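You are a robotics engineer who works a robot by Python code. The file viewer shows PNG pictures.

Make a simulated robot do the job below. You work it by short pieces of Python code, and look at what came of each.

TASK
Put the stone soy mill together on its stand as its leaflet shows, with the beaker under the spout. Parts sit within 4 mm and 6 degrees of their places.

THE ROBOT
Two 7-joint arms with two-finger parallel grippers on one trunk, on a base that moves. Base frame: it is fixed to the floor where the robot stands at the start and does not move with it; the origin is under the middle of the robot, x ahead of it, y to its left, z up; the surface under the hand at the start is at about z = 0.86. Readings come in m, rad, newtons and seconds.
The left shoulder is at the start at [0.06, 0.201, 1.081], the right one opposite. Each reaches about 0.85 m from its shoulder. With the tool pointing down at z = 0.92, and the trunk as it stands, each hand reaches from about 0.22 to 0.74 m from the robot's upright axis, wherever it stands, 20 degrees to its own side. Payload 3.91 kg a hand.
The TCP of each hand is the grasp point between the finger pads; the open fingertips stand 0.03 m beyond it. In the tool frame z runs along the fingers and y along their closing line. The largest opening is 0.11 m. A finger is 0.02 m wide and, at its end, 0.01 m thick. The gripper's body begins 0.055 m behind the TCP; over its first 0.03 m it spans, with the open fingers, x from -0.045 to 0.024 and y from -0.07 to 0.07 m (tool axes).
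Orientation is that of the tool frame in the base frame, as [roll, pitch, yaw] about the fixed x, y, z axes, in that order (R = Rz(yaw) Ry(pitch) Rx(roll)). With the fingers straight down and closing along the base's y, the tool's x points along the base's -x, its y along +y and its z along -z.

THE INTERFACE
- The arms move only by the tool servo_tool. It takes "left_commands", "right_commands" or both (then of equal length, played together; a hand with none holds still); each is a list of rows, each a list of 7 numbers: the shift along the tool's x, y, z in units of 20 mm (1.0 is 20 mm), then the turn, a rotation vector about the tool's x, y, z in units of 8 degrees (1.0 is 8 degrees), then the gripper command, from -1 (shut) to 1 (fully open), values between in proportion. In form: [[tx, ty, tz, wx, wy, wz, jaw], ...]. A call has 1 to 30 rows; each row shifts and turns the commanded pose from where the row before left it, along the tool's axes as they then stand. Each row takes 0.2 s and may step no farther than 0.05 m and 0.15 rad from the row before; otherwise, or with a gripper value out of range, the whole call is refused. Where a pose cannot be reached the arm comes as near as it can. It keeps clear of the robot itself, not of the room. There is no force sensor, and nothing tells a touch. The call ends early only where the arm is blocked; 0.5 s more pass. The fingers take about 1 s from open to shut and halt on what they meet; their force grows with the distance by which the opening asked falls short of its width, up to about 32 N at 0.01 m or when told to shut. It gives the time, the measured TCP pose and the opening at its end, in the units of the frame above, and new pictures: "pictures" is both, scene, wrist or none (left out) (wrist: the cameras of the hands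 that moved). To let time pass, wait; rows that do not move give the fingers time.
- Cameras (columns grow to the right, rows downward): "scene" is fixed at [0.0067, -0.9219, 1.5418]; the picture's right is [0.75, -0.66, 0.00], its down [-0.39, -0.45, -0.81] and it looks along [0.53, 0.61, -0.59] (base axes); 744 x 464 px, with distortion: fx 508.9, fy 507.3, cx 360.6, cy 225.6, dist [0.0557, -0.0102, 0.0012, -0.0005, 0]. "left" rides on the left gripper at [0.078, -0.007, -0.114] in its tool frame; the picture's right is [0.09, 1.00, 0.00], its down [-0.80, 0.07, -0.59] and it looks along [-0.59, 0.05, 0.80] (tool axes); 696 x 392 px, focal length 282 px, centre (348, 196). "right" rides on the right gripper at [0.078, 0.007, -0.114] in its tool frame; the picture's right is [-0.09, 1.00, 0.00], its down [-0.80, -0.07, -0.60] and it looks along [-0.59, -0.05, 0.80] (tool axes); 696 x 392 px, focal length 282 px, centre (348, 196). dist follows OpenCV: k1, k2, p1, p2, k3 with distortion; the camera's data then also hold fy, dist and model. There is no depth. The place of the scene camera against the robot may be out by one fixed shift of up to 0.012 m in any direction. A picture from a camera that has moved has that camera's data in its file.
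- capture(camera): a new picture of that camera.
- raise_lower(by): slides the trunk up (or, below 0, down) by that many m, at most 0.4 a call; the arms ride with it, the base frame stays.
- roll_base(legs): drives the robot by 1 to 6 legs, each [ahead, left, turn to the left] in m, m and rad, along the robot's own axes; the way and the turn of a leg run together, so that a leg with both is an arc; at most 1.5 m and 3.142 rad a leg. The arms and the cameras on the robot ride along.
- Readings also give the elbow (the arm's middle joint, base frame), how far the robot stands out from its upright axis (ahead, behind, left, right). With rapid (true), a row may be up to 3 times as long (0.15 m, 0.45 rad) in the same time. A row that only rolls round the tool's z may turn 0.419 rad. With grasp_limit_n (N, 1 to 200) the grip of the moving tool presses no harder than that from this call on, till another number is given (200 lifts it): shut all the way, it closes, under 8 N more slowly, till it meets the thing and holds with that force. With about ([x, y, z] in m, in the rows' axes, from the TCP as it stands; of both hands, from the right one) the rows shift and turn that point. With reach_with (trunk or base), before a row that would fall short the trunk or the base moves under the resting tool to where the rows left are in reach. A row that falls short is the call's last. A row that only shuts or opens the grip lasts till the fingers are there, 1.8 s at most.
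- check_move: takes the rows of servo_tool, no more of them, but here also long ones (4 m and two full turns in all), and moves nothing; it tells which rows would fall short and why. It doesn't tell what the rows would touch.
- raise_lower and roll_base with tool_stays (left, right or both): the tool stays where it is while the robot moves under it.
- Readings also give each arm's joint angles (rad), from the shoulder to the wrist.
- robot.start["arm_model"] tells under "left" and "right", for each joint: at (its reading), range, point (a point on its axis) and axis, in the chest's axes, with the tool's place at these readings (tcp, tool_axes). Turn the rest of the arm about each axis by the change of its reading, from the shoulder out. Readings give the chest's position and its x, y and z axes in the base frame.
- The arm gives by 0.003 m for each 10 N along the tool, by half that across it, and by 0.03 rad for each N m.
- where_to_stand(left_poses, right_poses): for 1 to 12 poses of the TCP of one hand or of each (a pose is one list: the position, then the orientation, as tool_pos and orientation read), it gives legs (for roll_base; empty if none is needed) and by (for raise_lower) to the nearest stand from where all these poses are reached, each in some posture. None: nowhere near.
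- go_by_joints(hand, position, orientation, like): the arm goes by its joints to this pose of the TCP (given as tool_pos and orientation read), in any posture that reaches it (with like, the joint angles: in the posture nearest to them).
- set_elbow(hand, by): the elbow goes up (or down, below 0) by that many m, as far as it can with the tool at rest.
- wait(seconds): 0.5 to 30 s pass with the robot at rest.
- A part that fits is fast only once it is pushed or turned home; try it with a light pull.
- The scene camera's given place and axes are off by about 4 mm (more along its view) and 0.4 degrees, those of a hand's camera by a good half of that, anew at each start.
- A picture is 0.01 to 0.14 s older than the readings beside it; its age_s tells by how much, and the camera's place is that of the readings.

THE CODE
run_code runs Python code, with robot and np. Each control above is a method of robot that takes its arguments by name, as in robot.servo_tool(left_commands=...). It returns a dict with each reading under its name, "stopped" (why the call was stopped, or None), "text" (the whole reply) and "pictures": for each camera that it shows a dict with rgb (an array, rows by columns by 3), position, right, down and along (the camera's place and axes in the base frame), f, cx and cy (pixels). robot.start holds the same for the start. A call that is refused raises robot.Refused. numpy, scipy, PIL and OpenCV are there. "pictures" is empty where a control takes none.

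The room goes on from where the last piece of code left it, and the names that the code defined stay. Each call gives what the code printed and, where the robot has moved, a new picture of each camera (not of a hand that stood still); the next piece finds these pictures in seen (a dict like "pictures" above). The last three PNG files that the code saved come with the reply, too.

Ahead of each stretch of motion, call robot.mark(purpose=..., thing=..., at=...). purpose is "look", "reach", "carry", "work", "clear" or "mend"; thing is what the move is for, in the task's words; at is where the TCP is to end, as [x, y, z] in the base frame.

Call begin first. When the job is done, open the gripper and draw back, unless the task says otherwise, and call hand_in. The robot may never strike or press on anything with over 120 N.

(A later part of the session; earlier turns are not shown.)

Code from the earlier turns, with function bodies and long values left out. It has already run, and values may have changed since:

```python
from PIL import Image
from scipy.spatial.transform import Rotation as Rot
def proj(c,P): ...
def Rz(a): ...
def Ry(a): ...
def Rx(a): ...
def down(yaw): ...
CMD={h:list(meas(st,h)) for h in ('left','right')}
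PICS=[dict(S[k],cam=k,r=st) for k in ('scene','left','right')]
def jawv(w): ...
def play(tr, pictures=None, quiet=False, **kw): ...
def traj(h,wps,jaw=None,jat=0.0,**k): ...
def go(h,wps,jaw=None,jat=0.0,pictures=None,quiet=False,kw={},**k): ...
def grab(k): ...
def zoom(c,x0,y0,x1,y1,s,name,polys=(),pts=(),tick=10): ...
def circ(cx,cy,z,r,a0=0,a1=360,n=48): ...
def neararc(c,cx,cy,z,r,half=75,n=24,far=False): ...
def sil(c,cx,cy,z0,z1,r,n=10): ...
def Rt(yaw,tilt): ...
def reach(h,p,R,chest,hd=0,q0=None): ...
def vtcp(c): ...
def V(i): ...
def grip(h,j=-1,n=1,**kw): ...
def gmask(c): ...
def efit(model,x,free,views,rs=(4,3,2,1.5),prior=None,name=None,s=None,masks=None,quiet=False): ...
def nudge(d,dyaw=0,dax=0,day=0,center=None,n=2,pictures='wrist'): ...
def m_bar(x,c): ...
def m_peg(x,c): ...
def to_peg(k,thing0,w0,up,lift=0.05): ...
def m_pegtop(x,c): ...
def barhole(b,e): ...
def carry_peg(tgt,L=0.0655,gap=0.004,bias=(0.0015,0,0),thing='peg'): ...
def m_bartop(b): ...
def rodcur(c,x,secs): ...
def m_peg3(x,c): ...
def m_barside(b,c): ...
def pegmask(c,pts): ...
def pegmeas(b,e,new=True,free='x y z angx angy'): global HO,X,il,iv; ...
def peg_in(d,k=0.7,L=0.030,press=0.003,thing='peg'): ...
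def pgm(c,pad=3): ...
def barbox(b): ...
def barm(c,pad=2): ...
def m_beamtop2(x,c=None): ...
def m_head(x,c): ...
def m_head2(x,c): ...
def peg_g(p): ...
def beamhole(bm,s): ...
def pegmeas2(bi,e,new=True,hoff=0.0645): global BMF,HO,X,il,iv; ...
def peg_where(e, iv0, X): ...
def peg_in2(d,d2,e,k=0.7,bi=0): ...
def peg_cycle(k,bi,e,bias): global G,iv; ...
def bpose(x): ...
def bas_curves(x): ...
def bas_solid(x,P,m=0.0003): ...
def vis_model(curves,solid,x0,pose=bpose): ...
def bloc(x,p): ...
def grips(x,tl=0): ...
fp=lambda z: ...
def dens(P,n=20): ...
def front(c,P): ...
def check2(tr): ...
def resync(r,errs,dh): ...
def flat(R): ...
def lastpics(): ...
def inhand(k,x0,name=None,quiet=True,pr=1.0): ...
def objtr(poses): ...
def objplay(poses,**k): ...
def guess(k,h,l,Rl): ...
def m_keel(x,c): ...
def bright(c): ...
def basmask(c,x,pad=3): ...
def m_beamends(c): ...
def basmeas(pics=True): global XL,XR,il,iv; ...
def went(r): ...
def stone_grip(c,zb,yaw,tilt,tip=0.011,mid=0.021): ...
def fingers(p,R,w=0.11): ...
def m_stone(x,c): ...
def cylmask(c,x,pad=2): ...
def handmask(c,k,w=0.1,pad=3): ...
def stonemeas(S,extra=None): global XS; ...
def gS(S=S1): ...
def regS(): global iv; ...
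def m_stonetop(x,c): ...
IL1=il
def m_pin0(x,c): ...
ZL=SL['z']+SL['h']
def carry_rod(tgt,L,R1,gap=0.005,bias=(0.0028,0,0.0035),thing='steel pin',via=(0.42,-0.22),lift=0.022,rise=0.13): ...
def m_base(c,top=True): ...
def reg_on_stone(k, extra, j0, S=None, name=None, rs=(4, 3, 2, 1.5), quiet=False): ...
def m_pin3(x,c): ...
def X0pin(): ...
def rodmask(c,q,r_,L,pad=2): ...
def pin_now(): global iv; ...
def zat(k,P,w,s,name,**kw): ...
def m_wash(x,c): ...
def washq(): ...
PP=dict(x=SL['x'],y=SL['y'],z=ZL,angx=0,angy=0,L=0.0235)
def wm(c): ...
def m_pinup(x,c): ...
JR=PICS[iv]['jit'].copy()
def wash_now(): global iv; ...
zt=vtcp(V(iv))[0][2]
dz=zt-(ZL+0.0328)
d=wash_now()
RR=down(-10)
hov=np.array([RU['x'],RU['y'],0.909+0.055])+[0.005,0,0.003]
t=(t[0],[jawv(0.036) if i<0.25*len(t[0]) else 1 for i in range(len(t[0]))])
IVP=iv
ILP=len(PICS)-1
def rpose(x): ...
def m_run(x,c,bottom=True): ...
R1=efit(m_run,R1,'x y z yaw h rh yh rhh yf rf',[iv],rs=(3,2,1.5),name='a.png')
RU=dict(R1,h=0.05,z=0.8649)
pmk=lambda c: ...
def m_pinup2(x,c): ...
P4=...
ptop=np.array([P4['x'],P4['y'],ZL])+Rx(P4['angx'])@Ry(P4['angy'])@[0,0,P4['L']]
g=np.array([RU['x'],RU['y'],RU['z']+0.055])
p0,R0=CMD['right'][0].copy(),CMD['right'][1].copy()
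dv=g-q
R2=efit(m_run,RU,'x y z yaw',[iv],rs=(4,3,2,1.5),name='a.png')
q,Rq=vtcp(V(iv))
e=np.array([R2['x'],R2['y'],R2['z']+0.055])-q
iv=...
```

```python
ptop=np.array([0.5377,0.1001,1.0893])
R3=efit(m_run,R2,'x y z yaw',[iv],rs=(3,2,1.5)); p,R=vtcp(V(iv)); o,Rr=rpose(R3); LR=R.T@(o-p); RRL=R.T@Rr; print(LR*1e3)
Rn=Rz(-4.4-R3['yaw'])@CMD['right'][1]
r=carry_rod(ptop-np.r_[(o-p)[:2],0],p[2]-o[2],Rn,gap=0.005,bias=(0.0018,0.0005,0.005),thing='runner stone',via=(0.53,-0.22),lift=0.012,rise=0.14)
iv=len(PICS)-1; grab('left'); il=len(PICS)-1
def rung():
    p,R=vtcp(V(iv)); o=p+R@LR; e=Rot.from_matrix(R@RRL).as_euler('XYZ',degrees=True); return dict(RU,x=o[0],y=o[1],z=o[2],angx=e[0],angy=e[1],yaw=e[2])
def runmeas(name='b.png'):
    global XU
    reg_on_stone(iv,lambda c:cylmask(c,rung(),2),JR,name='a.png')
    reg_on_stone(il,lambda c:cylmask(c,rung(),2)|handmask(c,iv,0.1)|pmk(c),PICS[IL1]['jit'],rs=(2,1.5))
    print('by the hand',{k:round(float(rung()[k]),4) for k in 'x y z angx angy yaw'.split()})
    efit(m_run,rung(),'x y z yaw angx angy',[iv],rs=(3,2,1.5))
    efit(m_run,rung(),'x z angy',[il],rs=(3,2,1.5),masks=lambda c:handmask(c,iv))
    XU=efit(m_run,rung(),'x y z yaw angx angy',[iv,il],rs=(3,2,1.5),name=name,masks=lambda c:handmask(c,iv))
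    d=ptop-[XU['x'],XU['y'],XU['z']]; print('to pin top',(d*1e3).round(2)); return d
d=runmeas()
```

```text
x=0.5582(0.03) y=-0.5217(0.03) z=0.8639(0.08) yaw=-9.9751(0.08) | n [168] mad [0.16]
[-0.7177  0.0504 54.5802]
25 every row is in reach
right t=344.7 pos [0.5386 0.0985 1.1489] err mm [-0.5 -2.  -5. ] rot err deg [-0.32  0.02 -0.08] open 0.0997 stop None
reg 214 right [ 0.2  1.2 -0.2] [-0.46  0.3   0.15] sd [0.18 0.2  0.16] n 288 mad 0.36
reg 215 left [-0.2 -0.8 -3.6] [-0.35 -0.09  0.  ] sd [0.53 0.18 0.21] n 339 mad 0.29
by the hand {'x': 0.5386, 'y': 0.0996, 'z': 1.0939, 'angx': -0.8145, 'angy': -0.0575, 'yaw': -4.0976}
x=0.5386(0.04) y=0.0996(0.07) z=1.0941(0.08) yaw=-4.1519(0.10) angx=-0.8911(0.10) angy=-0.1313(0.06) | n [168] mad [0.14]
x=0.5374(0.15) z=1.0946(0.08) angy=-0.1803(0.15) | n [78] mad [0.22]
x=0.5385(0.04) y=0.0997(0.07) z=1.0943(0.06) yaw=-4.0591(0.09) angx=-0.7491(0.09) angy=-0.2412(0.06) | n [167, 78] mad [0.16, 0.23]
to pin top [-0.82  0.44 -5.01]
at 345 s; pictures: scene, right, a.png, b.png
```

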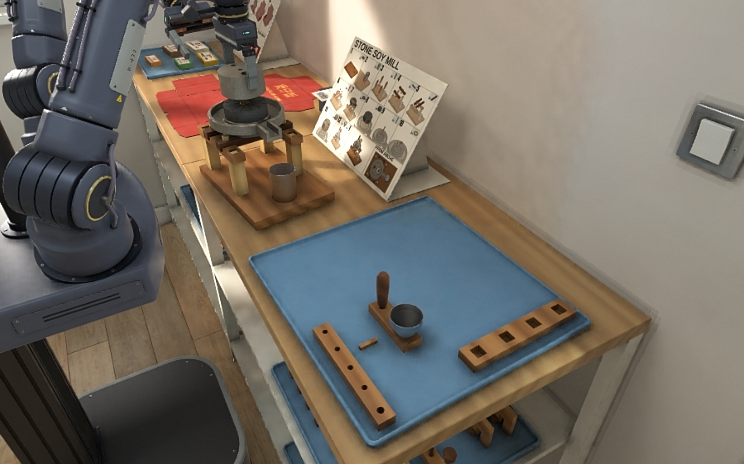

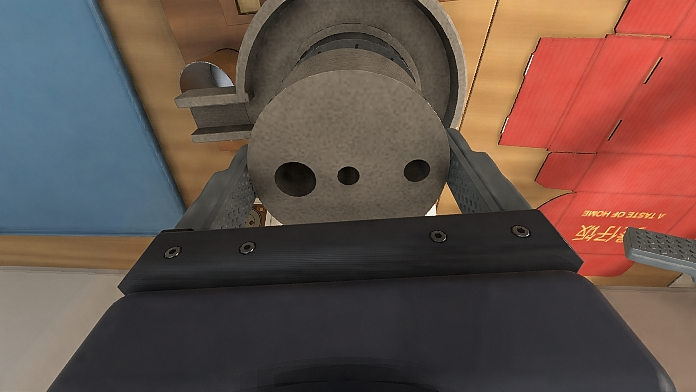

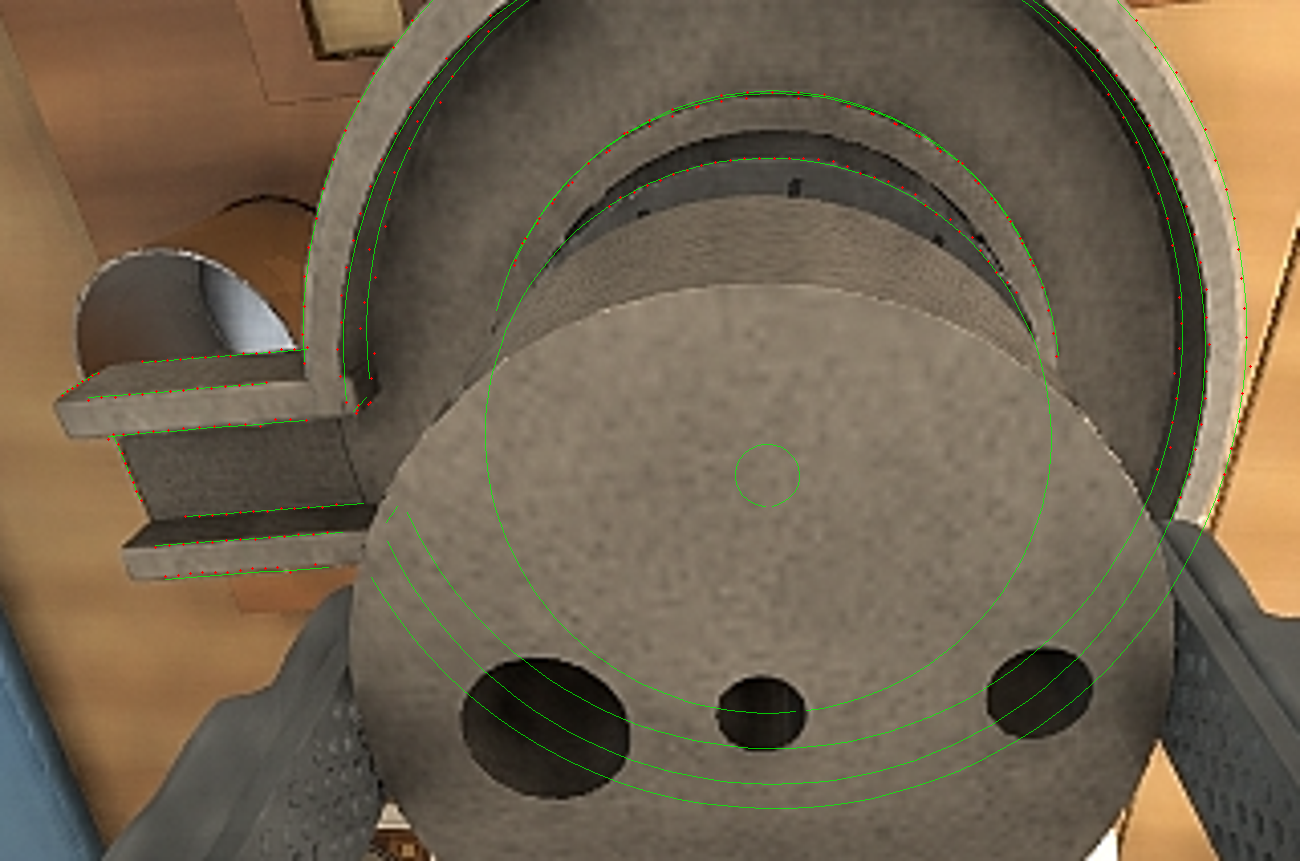

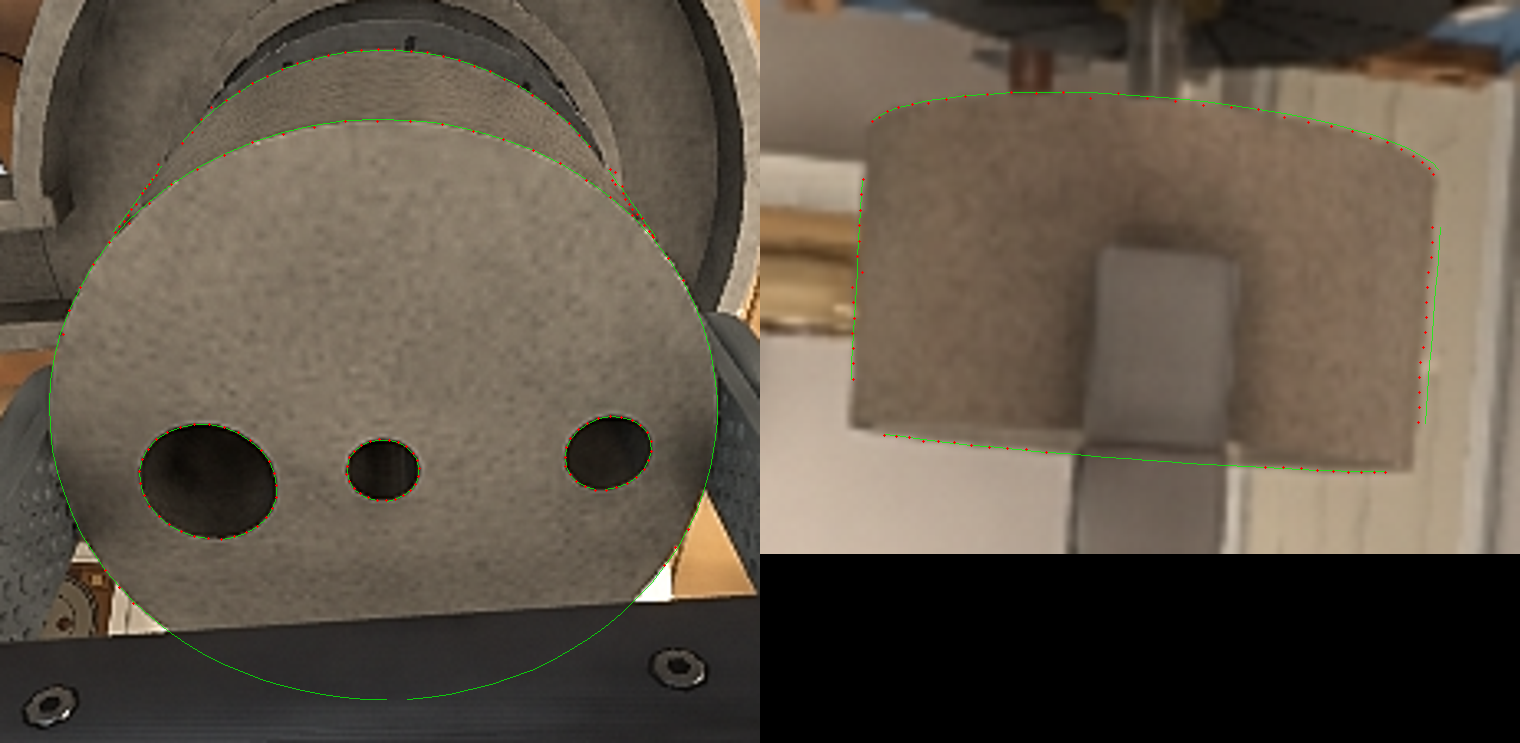

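```python
piv=CMD['right'][0]+CMD['right'][1]@LR
r=nudge(np.array([-0.0005,0.0004,-0.003]),dyaw=-0.2,dax=0.45,day=0.1,center=piv,n=3); iv=len(PICS)-1; grab('left'); il=len(PICS)-1; d=runmeas()
```

```text
right t=345.5 pos [0.5375 0.0991 1.1474] err mm [-1.2 -1.4 -3.5] rot err deg [-0.11  0.1  -0.51] open 0.0997 stop None
reg 216 right [-1.1  1.3 -1.5] [-0.38  0.27  0.18] sd [0.21 0.21 0.16] n 285 mad 0.36
reg 217 left [-0.1 -0.6 -3.6] [-0.37 -0.1   0.  ] sd [0.53 0.18 0.2 ] n 342 mad 0.29
by the hand {'x': 0.5371, 'y': 0.1, 'z': 1.0915, 'angx': -0.1053, 'angy': 0.0704, 'yaw': -4.6452}
x=0.5371(0.05) y=0.0999(0.08) z=1.0916(0.08) yaw=-4.6835(0.10) angx=-0.1786(0.11) angy=-0.0066(0.07) | n [168] mad [0.16]
x=0.5359(0.14) z=1.0918(0.07) angy=-0.0511(0.13) | n [75] mad [0.18]
x=0.5371(0.04) y=0.1000(0.07) z=1.0918(0.05) yaw=-4.6165(0.09) angx=-0.0724(0.09) angy=-0.0693(0.06) | n [168, 78] mad [0.16, 0.17]
to pin top [ 0.6   0.07 -2.46]
at 346 s; pictures: scene, a.png, b.png
```

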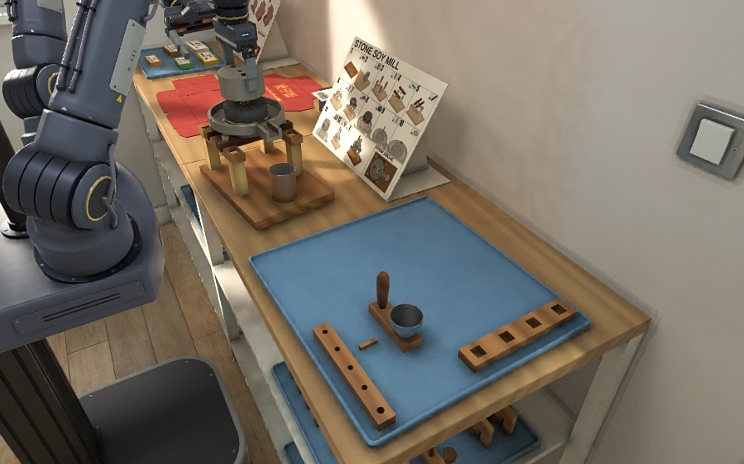

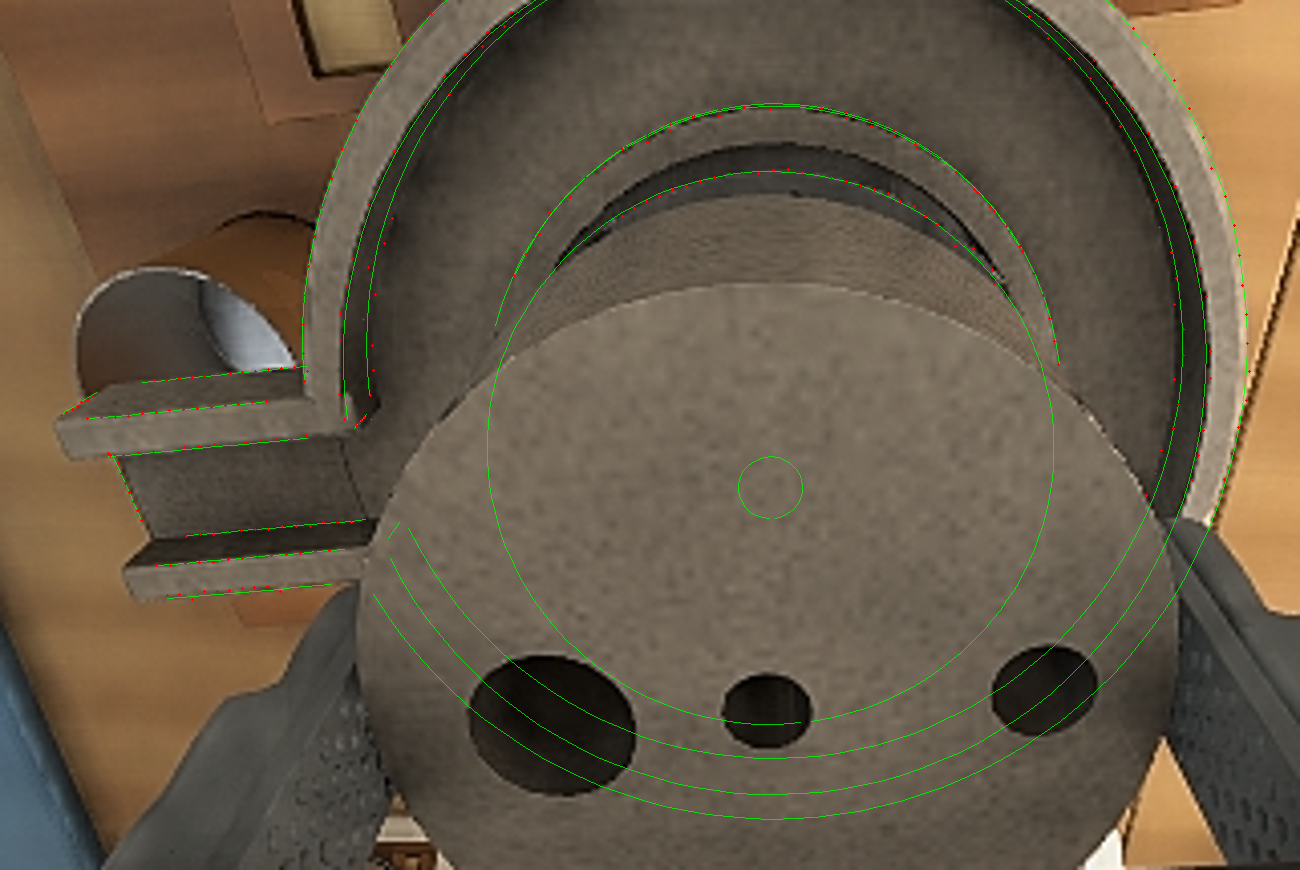

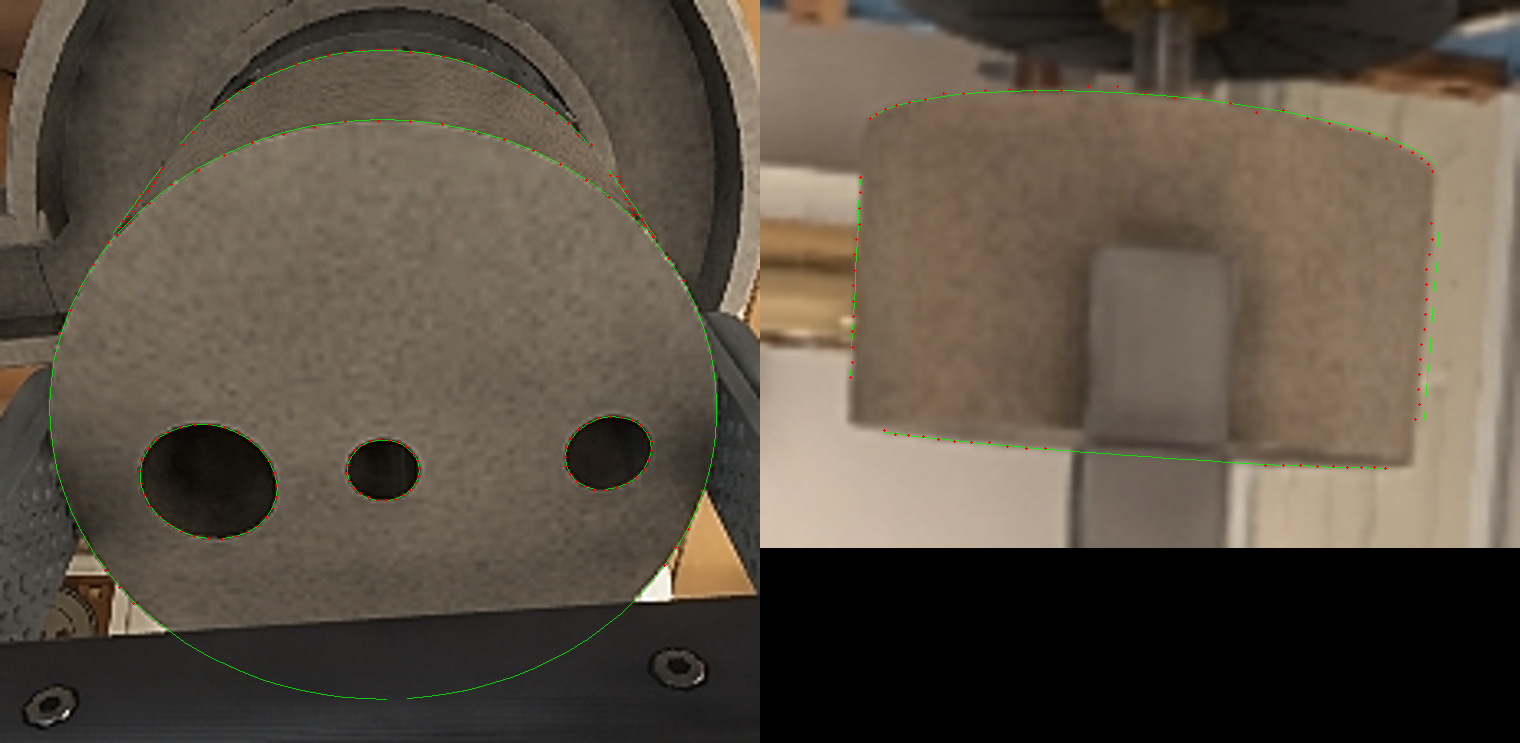

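```python
p0,R0=CMD['right'][0].copy(),CMD['right'][1].copy(); q=p0+[0.0005,0.0,0]
r=play({'right':([(q-[0,0,z],R0) for z in (0.0005,0.002,0.0035,0.005,0.0068)],[-1]*5)},pictures='wrist'); iv=len(PICS)-1; grab('left'); il=len(PICS)-1; d=runmeas()
if d[2]>0.0028:
    p0=CMD['right'][0].copy(); rest=XU['z']-(ZL+0.002); print('rest',rest)
    robot.mark(purpose='work',thing='runner stone',at=(p0-[0,0,rest]).tolist())
    r=go('right',[(p0-[0,0,rest+0.0035],R0)],v=0.005,pictures='wrist'); iv=len(PICS)-1; grab('left'); il=len(PICS)-1; d=runmeas()
zoom(PICS[il],260,20,420,160,7,'c.png')
```

```text
right t=346.8 pos [0.5391 0.0989 1.1398] err mm [-0.1 -1.6 -4.3] rot err deg [-0.11  0.1  -0.51] open 0.0997 stop None
reg 218 right [-1.   0.7  0.3] [-0.29  0.24  0.13] sd [0.18 0.23 0.17] n 285 mad 0.39
reg 219 left [-0.2 -0.7 -3.7] [-0.38 -0.11  0.  ] sd [0.53 0.19 0.21] n 311 mad 0.28
by the hand {'x': 0.5382, 'y': 0.0996, 'z': 1.0856, 'angx': 0.0154, 'angy': 0.0888, 'yaw': -4.6561}
x=0.5382(0.05) y=0.0996(0.08) z=1.0858(0.08) yaw=-4.6736(0.10) angx=-0.0265(0.11) angy=-0.0067(0.07) | n [168] mad [0.16]
x=0.5369(0.14) z=1.0855(0.07) angy=-0.0670(0.13) | n [77] mad [0.18]
x=0.5382(0.05) y=0.0995(0.06) z=1.0856(0.05) yaw=-4.6936(0.09) angx=-0.0656(0.08) angy=0.0441(0.06) | n [168, 77] mad [0.15, 0.23]
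to pin top [-0.47  0.56  3.69]
rest 0.01771347498649778
right t=348.3 pos [0.5384 0.0991 1.1214] err mm [-0.8 -1.4 -1.5] rot err deg [-0.1   0.22 -0.51] open 0.0997 stop None
reg 220 right [-0.7  1.3 -0.6] [-0.49  0.08  0.13] sd [0.21 0.16 0.16] n 239 mad 0.33
reg 221 left [-0.2 -0.9 -3.2] [-0.21 -0.11 -0.  ] sd [0.53 0.22 0.27] n 204 mad 0.27
by the hand {'x': 0.5377, 'y': 0.1008, 'z': 1.067, 'angx': -0.2425, 'angy': 0.0621, 'yaw': -4.6676}
x=0.5376(0.05) y=0.1007(0.10) z=1.0671(0.08) yaw=-4.7267(0.11) angx=-0.3559(0.12) angy=0.0157(0.06) | n [168] mad [0.15]
x=0.5379(0.13) z=1.0677(0.05) angy=-0.3005(0.10) | n [117] mad [0.22]
x=0.5376(0.04) y=0.1011(0.07) z=1.0674(0.05) yaw=-4.4220(0.10) angx=0.1167(0.08) angy=-0.0787(0.06) | n [167, 116] mad [0.2, 0.26]
to pin top [ 0.11 -0.98 21.88]
at 348 s; pictures: scene, right, a.png, b.png, c.png
```

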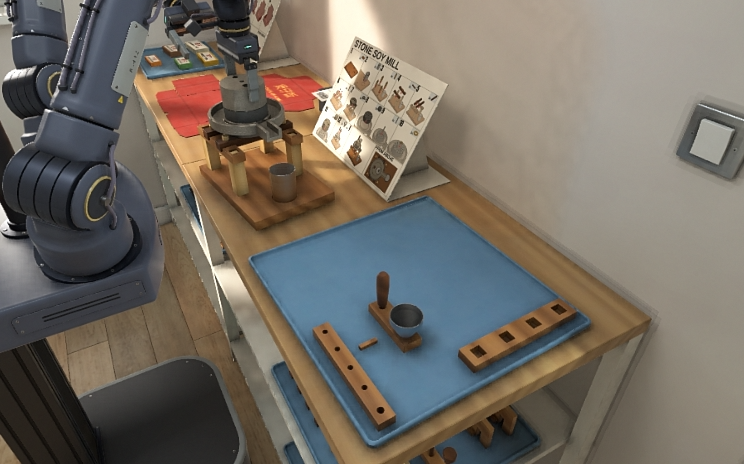

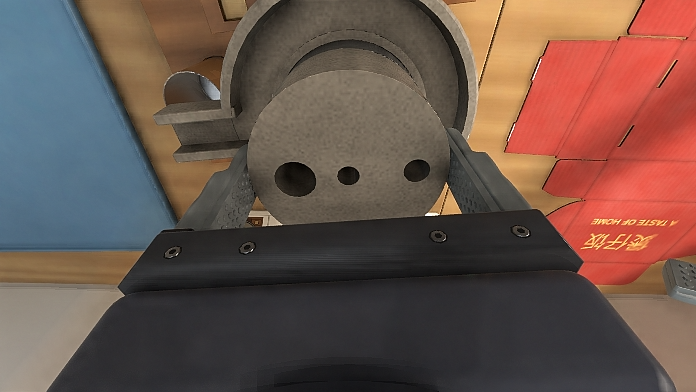

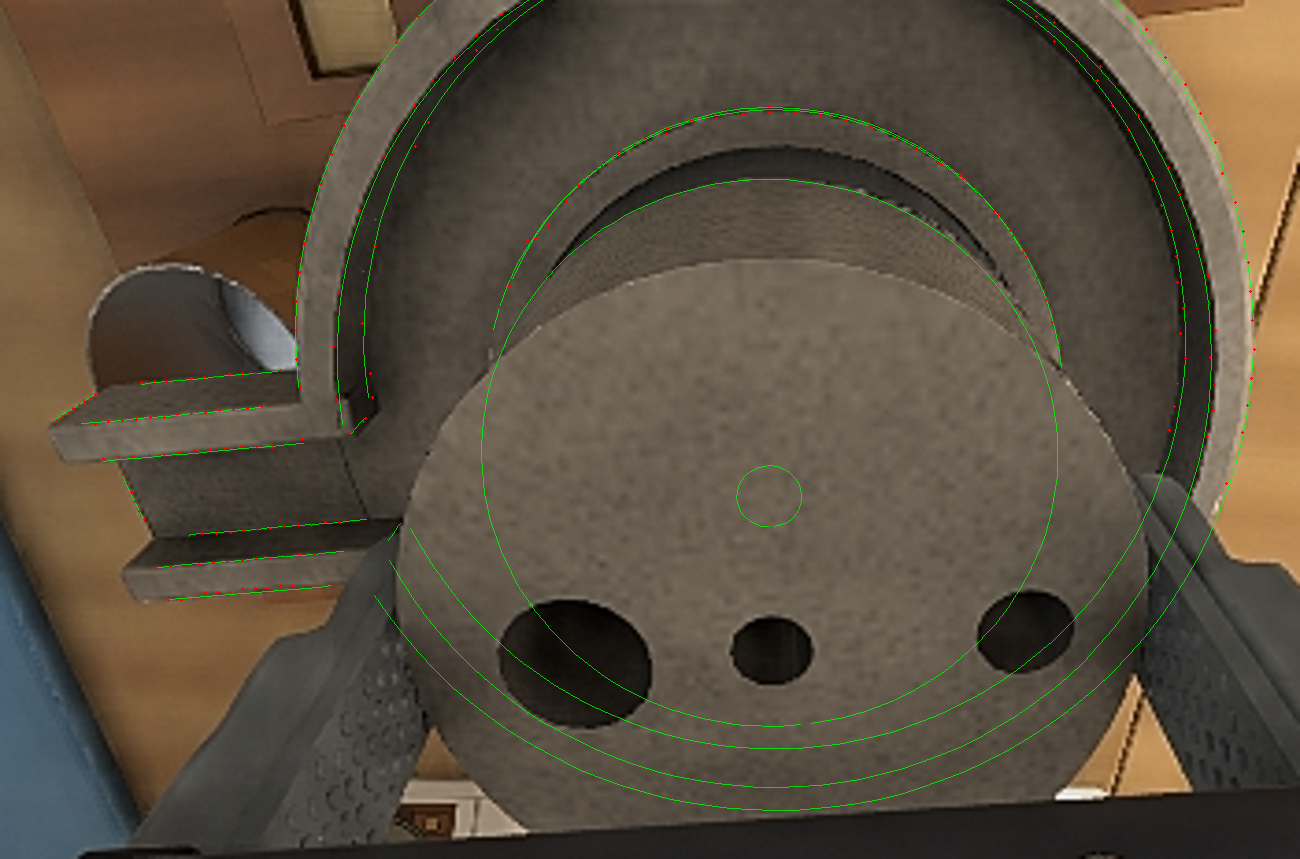

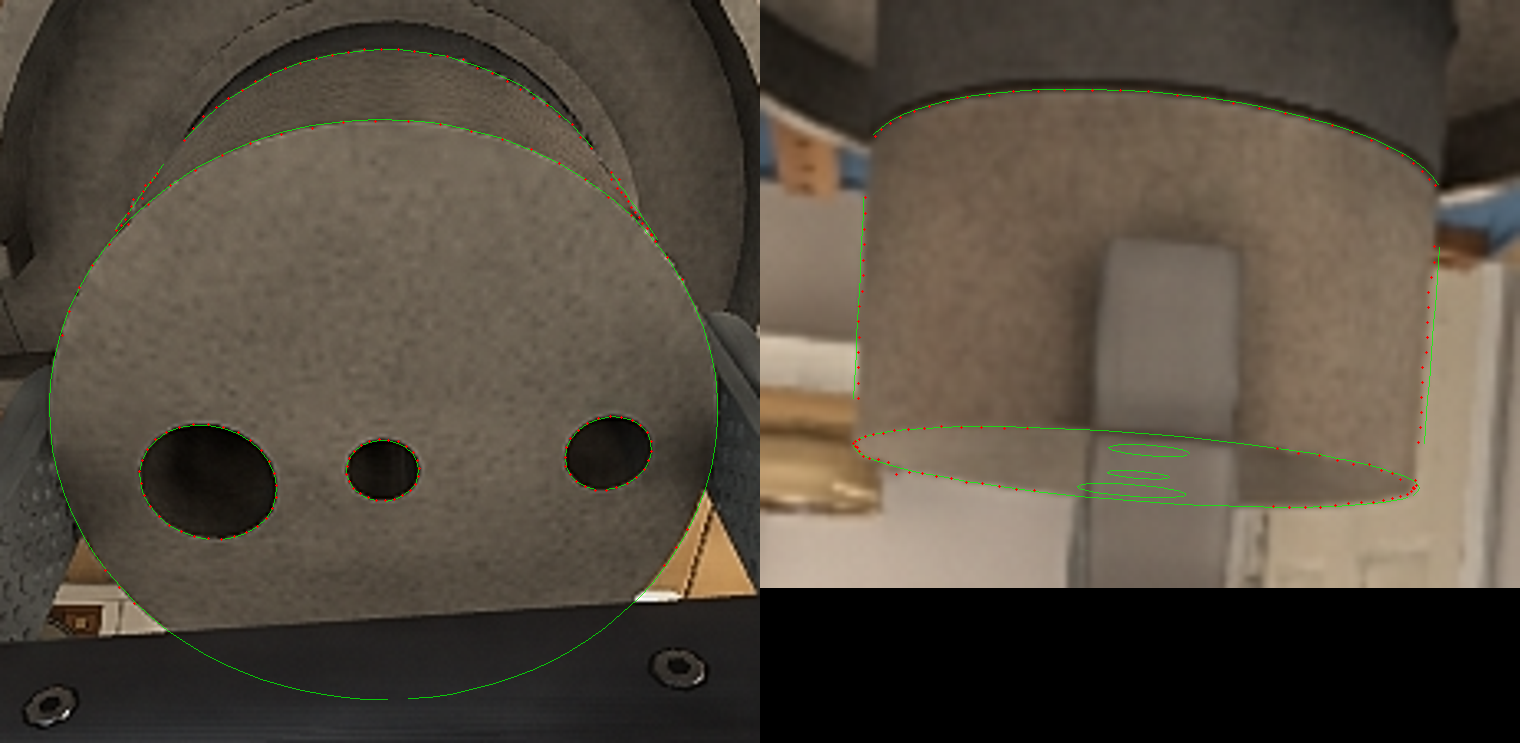

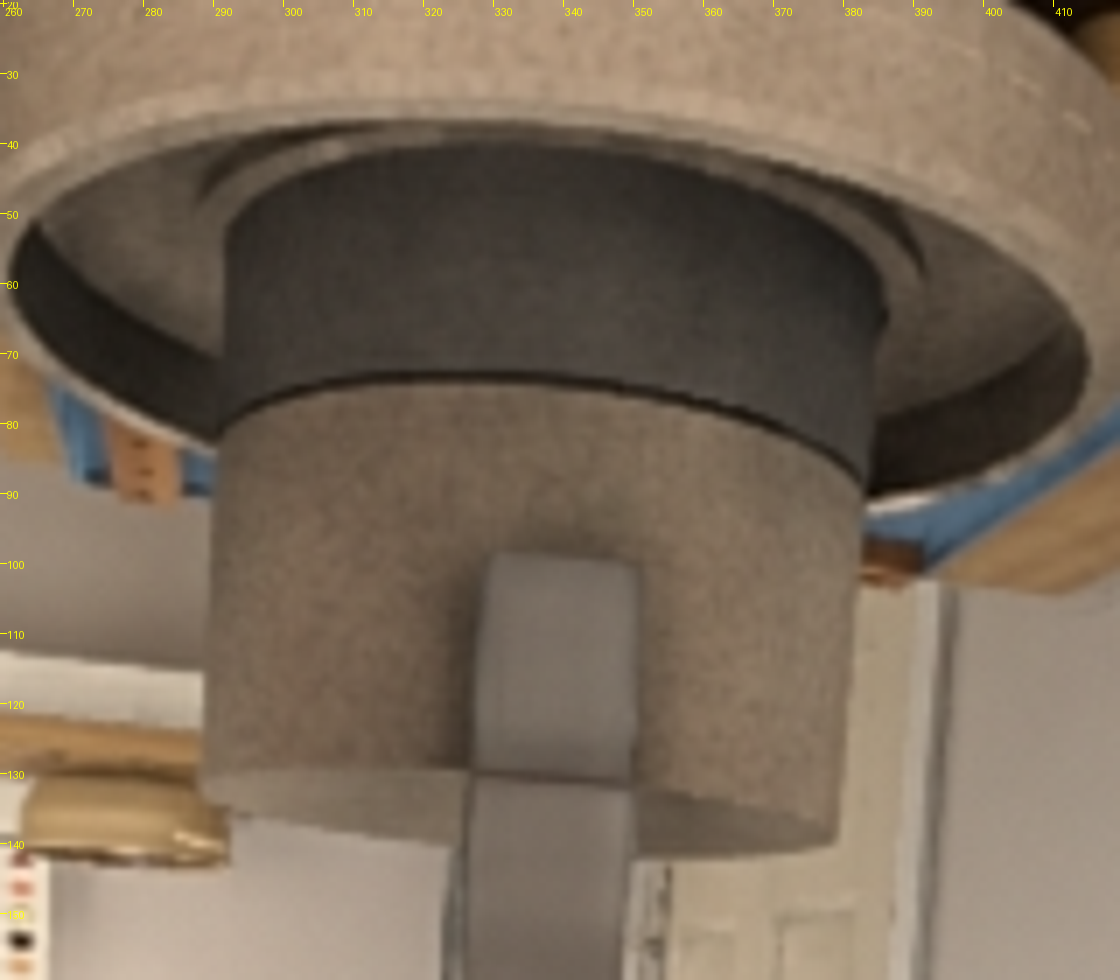

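```python
RT=dict(XU,x=0.5377,y=0.1006,z=1.0674,angx=0,angy=0,yaw=-4.6)
grab('scene'); isc=len(PICS)-1
def seen_in(P):
    o=[]
    for k,c in enumerate(PICS):
        if c['cam']=='scene': continue
        cc=V(k)
        if (P-cc['position'])@cc['along']<0.05: continue
        u=proj(cc,P[None])[0]; h,w=c['rgb'].shape[:2]; dd=np.linalg.norm(P-cc['position'])
        if 10<u[0]<w-10 and 5<u[1]<h-5 and dd<0.45 and not gmask(cc)[int(u[1]),int(u[0])]: o.append((k,c['cam'][0],u.round().tolist(),round(dd,2)))
    return o
print('hopper',seen_in(np.array([0.444,-0.534,0.91]))); print('handle',seen_in(np.array([0.457,-0.464,0.93])))
zoom(PICS[isc],360,260,440,360,10,'a.png')
```

```text
hopper [(6, 'r', [281.0, 152.0], np.float64(0.37))]
handle [(2, 'r', [301.0, 187.0], np.float64(0.37)), (6, 'r', [337.0, 164.0], np.float64(0.34)), (8, 'r', [535.0, 167.0], np.float64(0.28)), (11, 'r', [535.0, 166.0], np.float64(0.28))]
at 348 s; pictures: a.png
```

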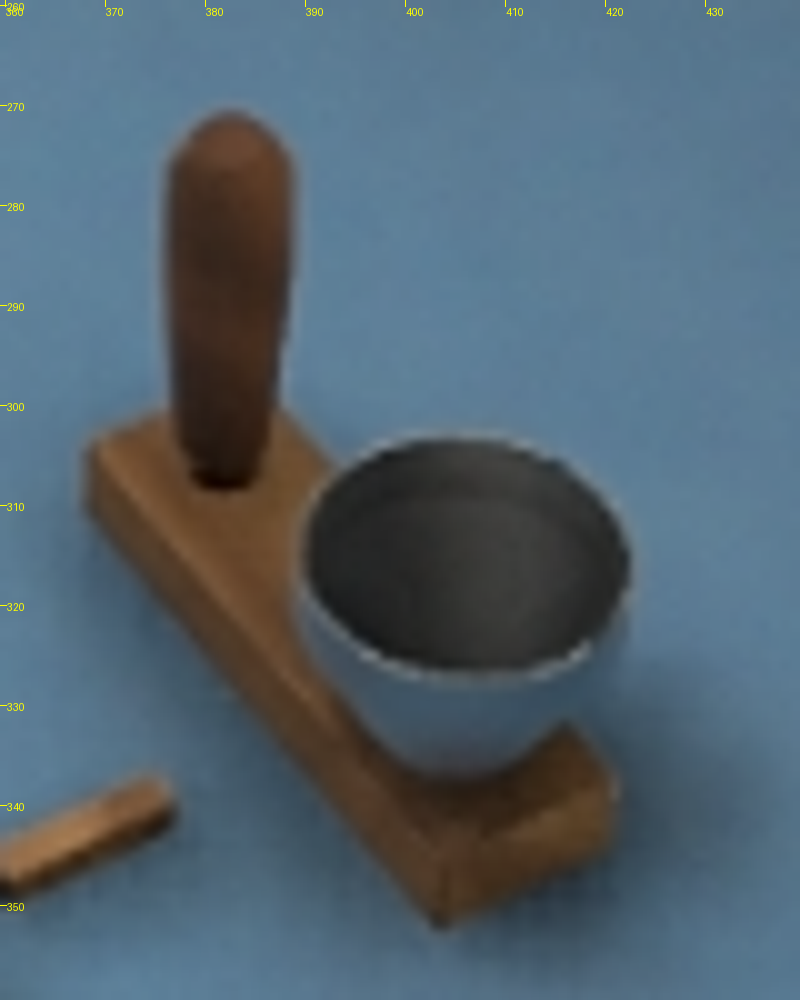

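```python
zoom(PICS[6],240,110,370,200,8,'a.png'); zoom(PICS[8],420,90,580,210,7,'b.png')
c=PICS[167] if PICS[167]['cam']=='right' else PICS[165]
k=171; im=Image.fromarray(PICS[175]['rgb']).crop((470,0,696,110)).resize((1356,660),Image.BICUBIC).rotate(180); im.save('c.png')
```

```text
at 348 s; pictures: a.png, b.png, c.png
```

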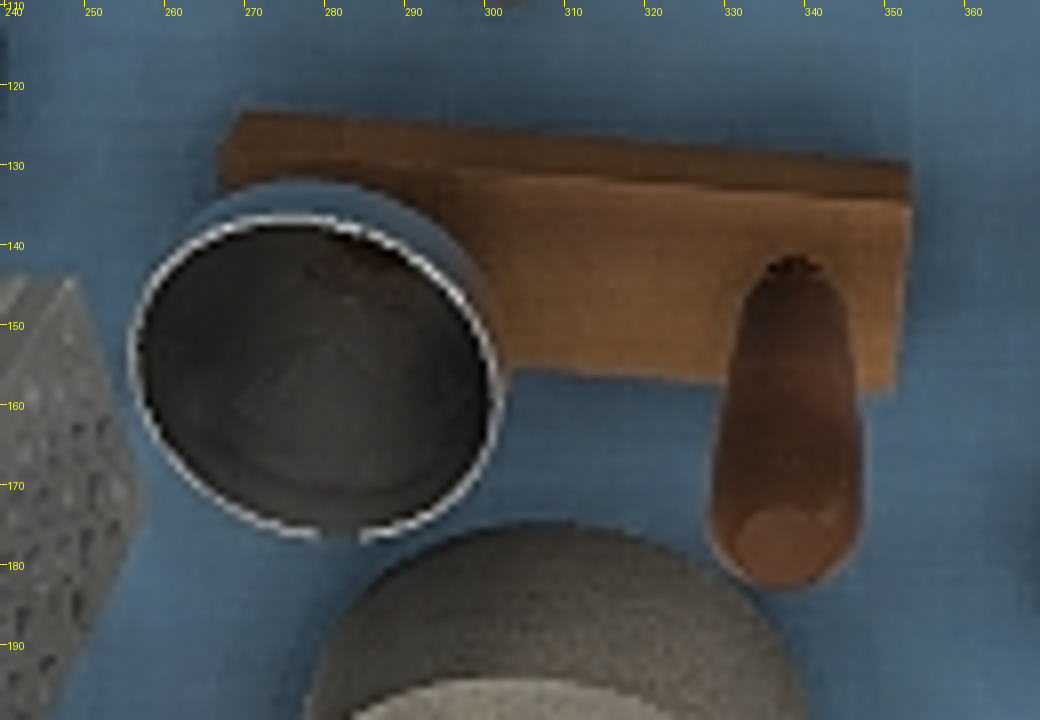

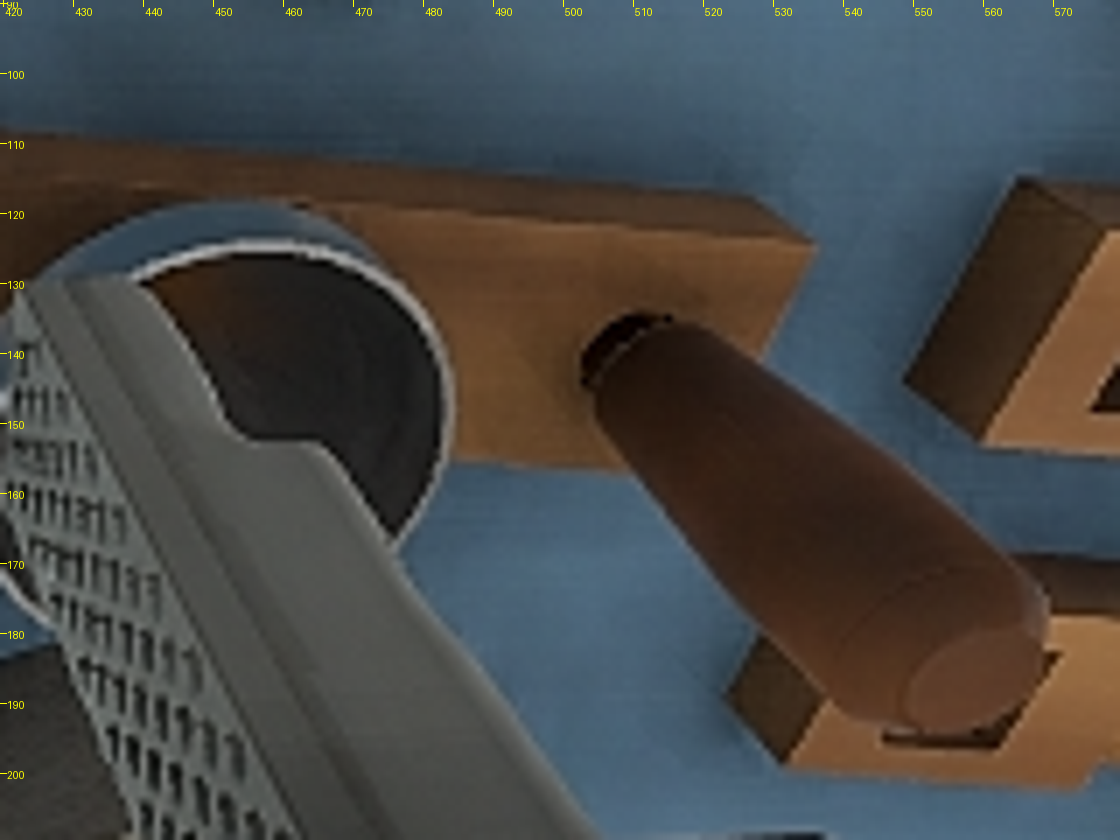

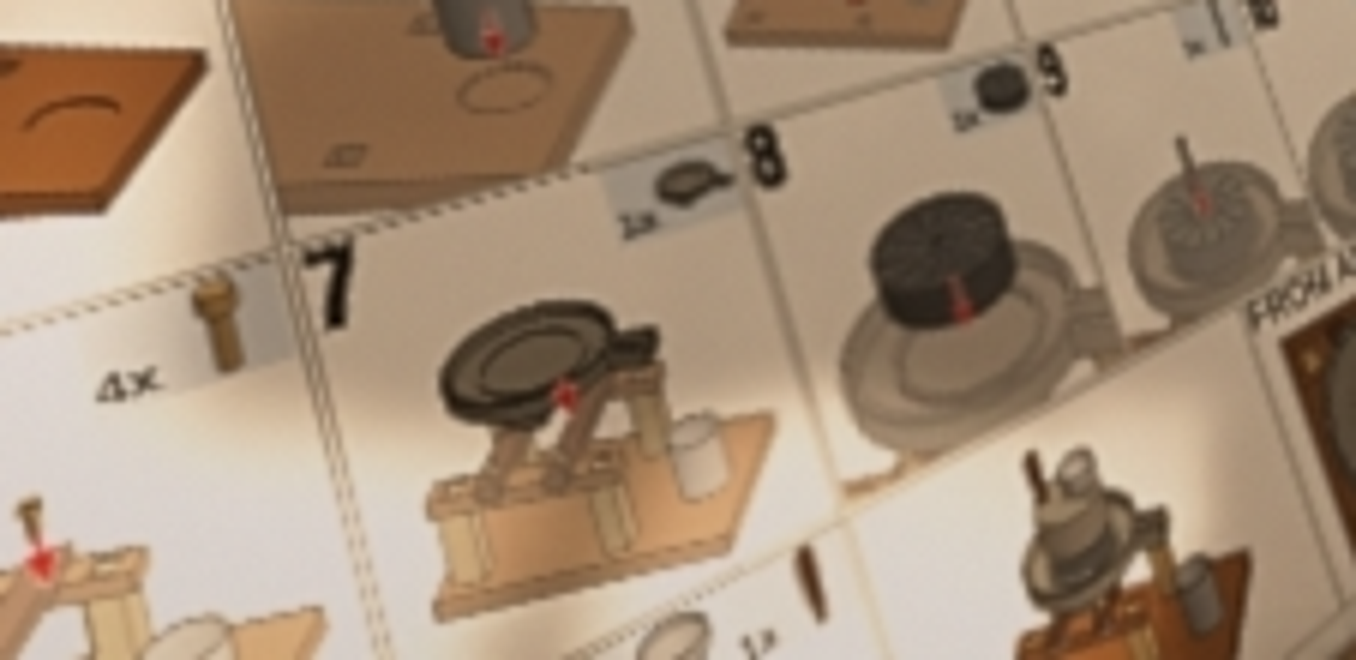

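```python
def m_hop(x,c):
    o=np.array([x['x'],x['y'],x['z']]); R=Rx(x.get('angx',0))@Ry(x.get('angy',0)); cc=dict(position=R.T@(c['position']-o))
    cur=[circ(0,0,0,x['r']-0.0011,n=60),neararc(cc,0,0,0,x['r'],80,24,far=True)]
    return [o+p@R.T for p in cur]
HP=efit(m_hop,dict(x=0.444,y=-0.534,z=0.924,r=0.027),'x y z r',[isc,6,8],rs=(3,2,1.5),name='a.png')
def m_hand0(x,c):
    return [circ(x['x'],x['y'],x['z'],x['rt'],n=24)]+sil(c,x['x'],x['y'],x['z']-0.035,x['z']-0.010,x['r'],10)+[neararc(c,x['x'],x['y'],0.880,0.0068,60,12)]
HA=efit(m_hand0,dict(x=0.457,y=-0.464,z=0.959,r=0.011,rt=0.0075),'x y z r rt',[isc,6,8,184],rs=(3,2,1.5),name='b.png')
ch=np.array(r['chest position'])
def tilt_grip(top,yaw,tilt,tip,mid):
    # tip: depth of the fingertips' centre under the top; mid: depth at which the pad's middle crosses the axis
    u=np.array([np.cos(np.radians(yaw)),np.sin(np.radians(yaw)),0]); t=np.radians(tilt)
    return np.array(top)+u*((tip-mid)*np.tan(t)-0.032*np.sin(t))+[0,0,-tip+0.032*np.cos(t)],Rt(yaw,tilt)
o,Rr=rpose(RT); FH=o+Rr@[0,RT['yf'],0.05]; HH=o+Rr@[0,RT['yh'],0.05]; print(FH,HH)
for nm,(g_,R_) in dict(hp=tilt_grip([HP['x'],HP['y'],HP['z']],30,20,0.018,0.007),hpl=tilt_grip(FH+[0,0,0.09],30,20,0.018,0.007),ha=tilt_grip([HA['x'],HA['y'],HA['z']],-10,20,0.028,0.018),hal=tilt_grip(HH+[0,0,0.125],30,20,0.028,0.018)).items():
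    print(nm,g_,reach('right',g_,R_,ch,-11.95,np.array([0.,0.7,0,1.4,0,1,0])))
```

```text
x=0.4445(0.12) y=-0.5342(0.08) z=0.9243(0.17) r=0.0275(0.06) | n [84, 72, 18] mad [0.14, 0.18, 0.88]
x=0.4573(0.11) y=-0.4625(0.11) z=0.9600(0.21) r=0.0111(0.06) rt=0.0071(0.09) | n [55, 55, 55, 0] mad [0.28, 0.33, 0.32, None]
[0.5355 0.0738 1.1174] [0.5404 0.1343 1.1174]
hp [ 0.4385 -0.5376  0.9364] (array([ 0.89,  0.72,  0.25,  1.36, -0.1 ,  0.81, -1.44]), np.float64(0.0), np.float64(0.506))
hpl [0.5295 0.0704 1.2195] (array([-0.71,  0.58,  0.14,  1.39, -0.38,  1.11,  0.21]), np.float64(0.0), np.float64(0.5))
ha [ 0.4501 -0.4613  0.9621] (array([ 0.52,  0.51, -0.04,  1.77, -0.17,  0.39, -0.51]), np.float64(0.0), np.float64(0.412))
hal [0.5341 0.1307 1.2445] (array([-0.85,  0.7 ,  0.1 ,  1.17, -0.35,  1.22,  0.26]), np.float64(0.0), np.float64(0.542))
at 348 s; pictures: a.png, b.png
```

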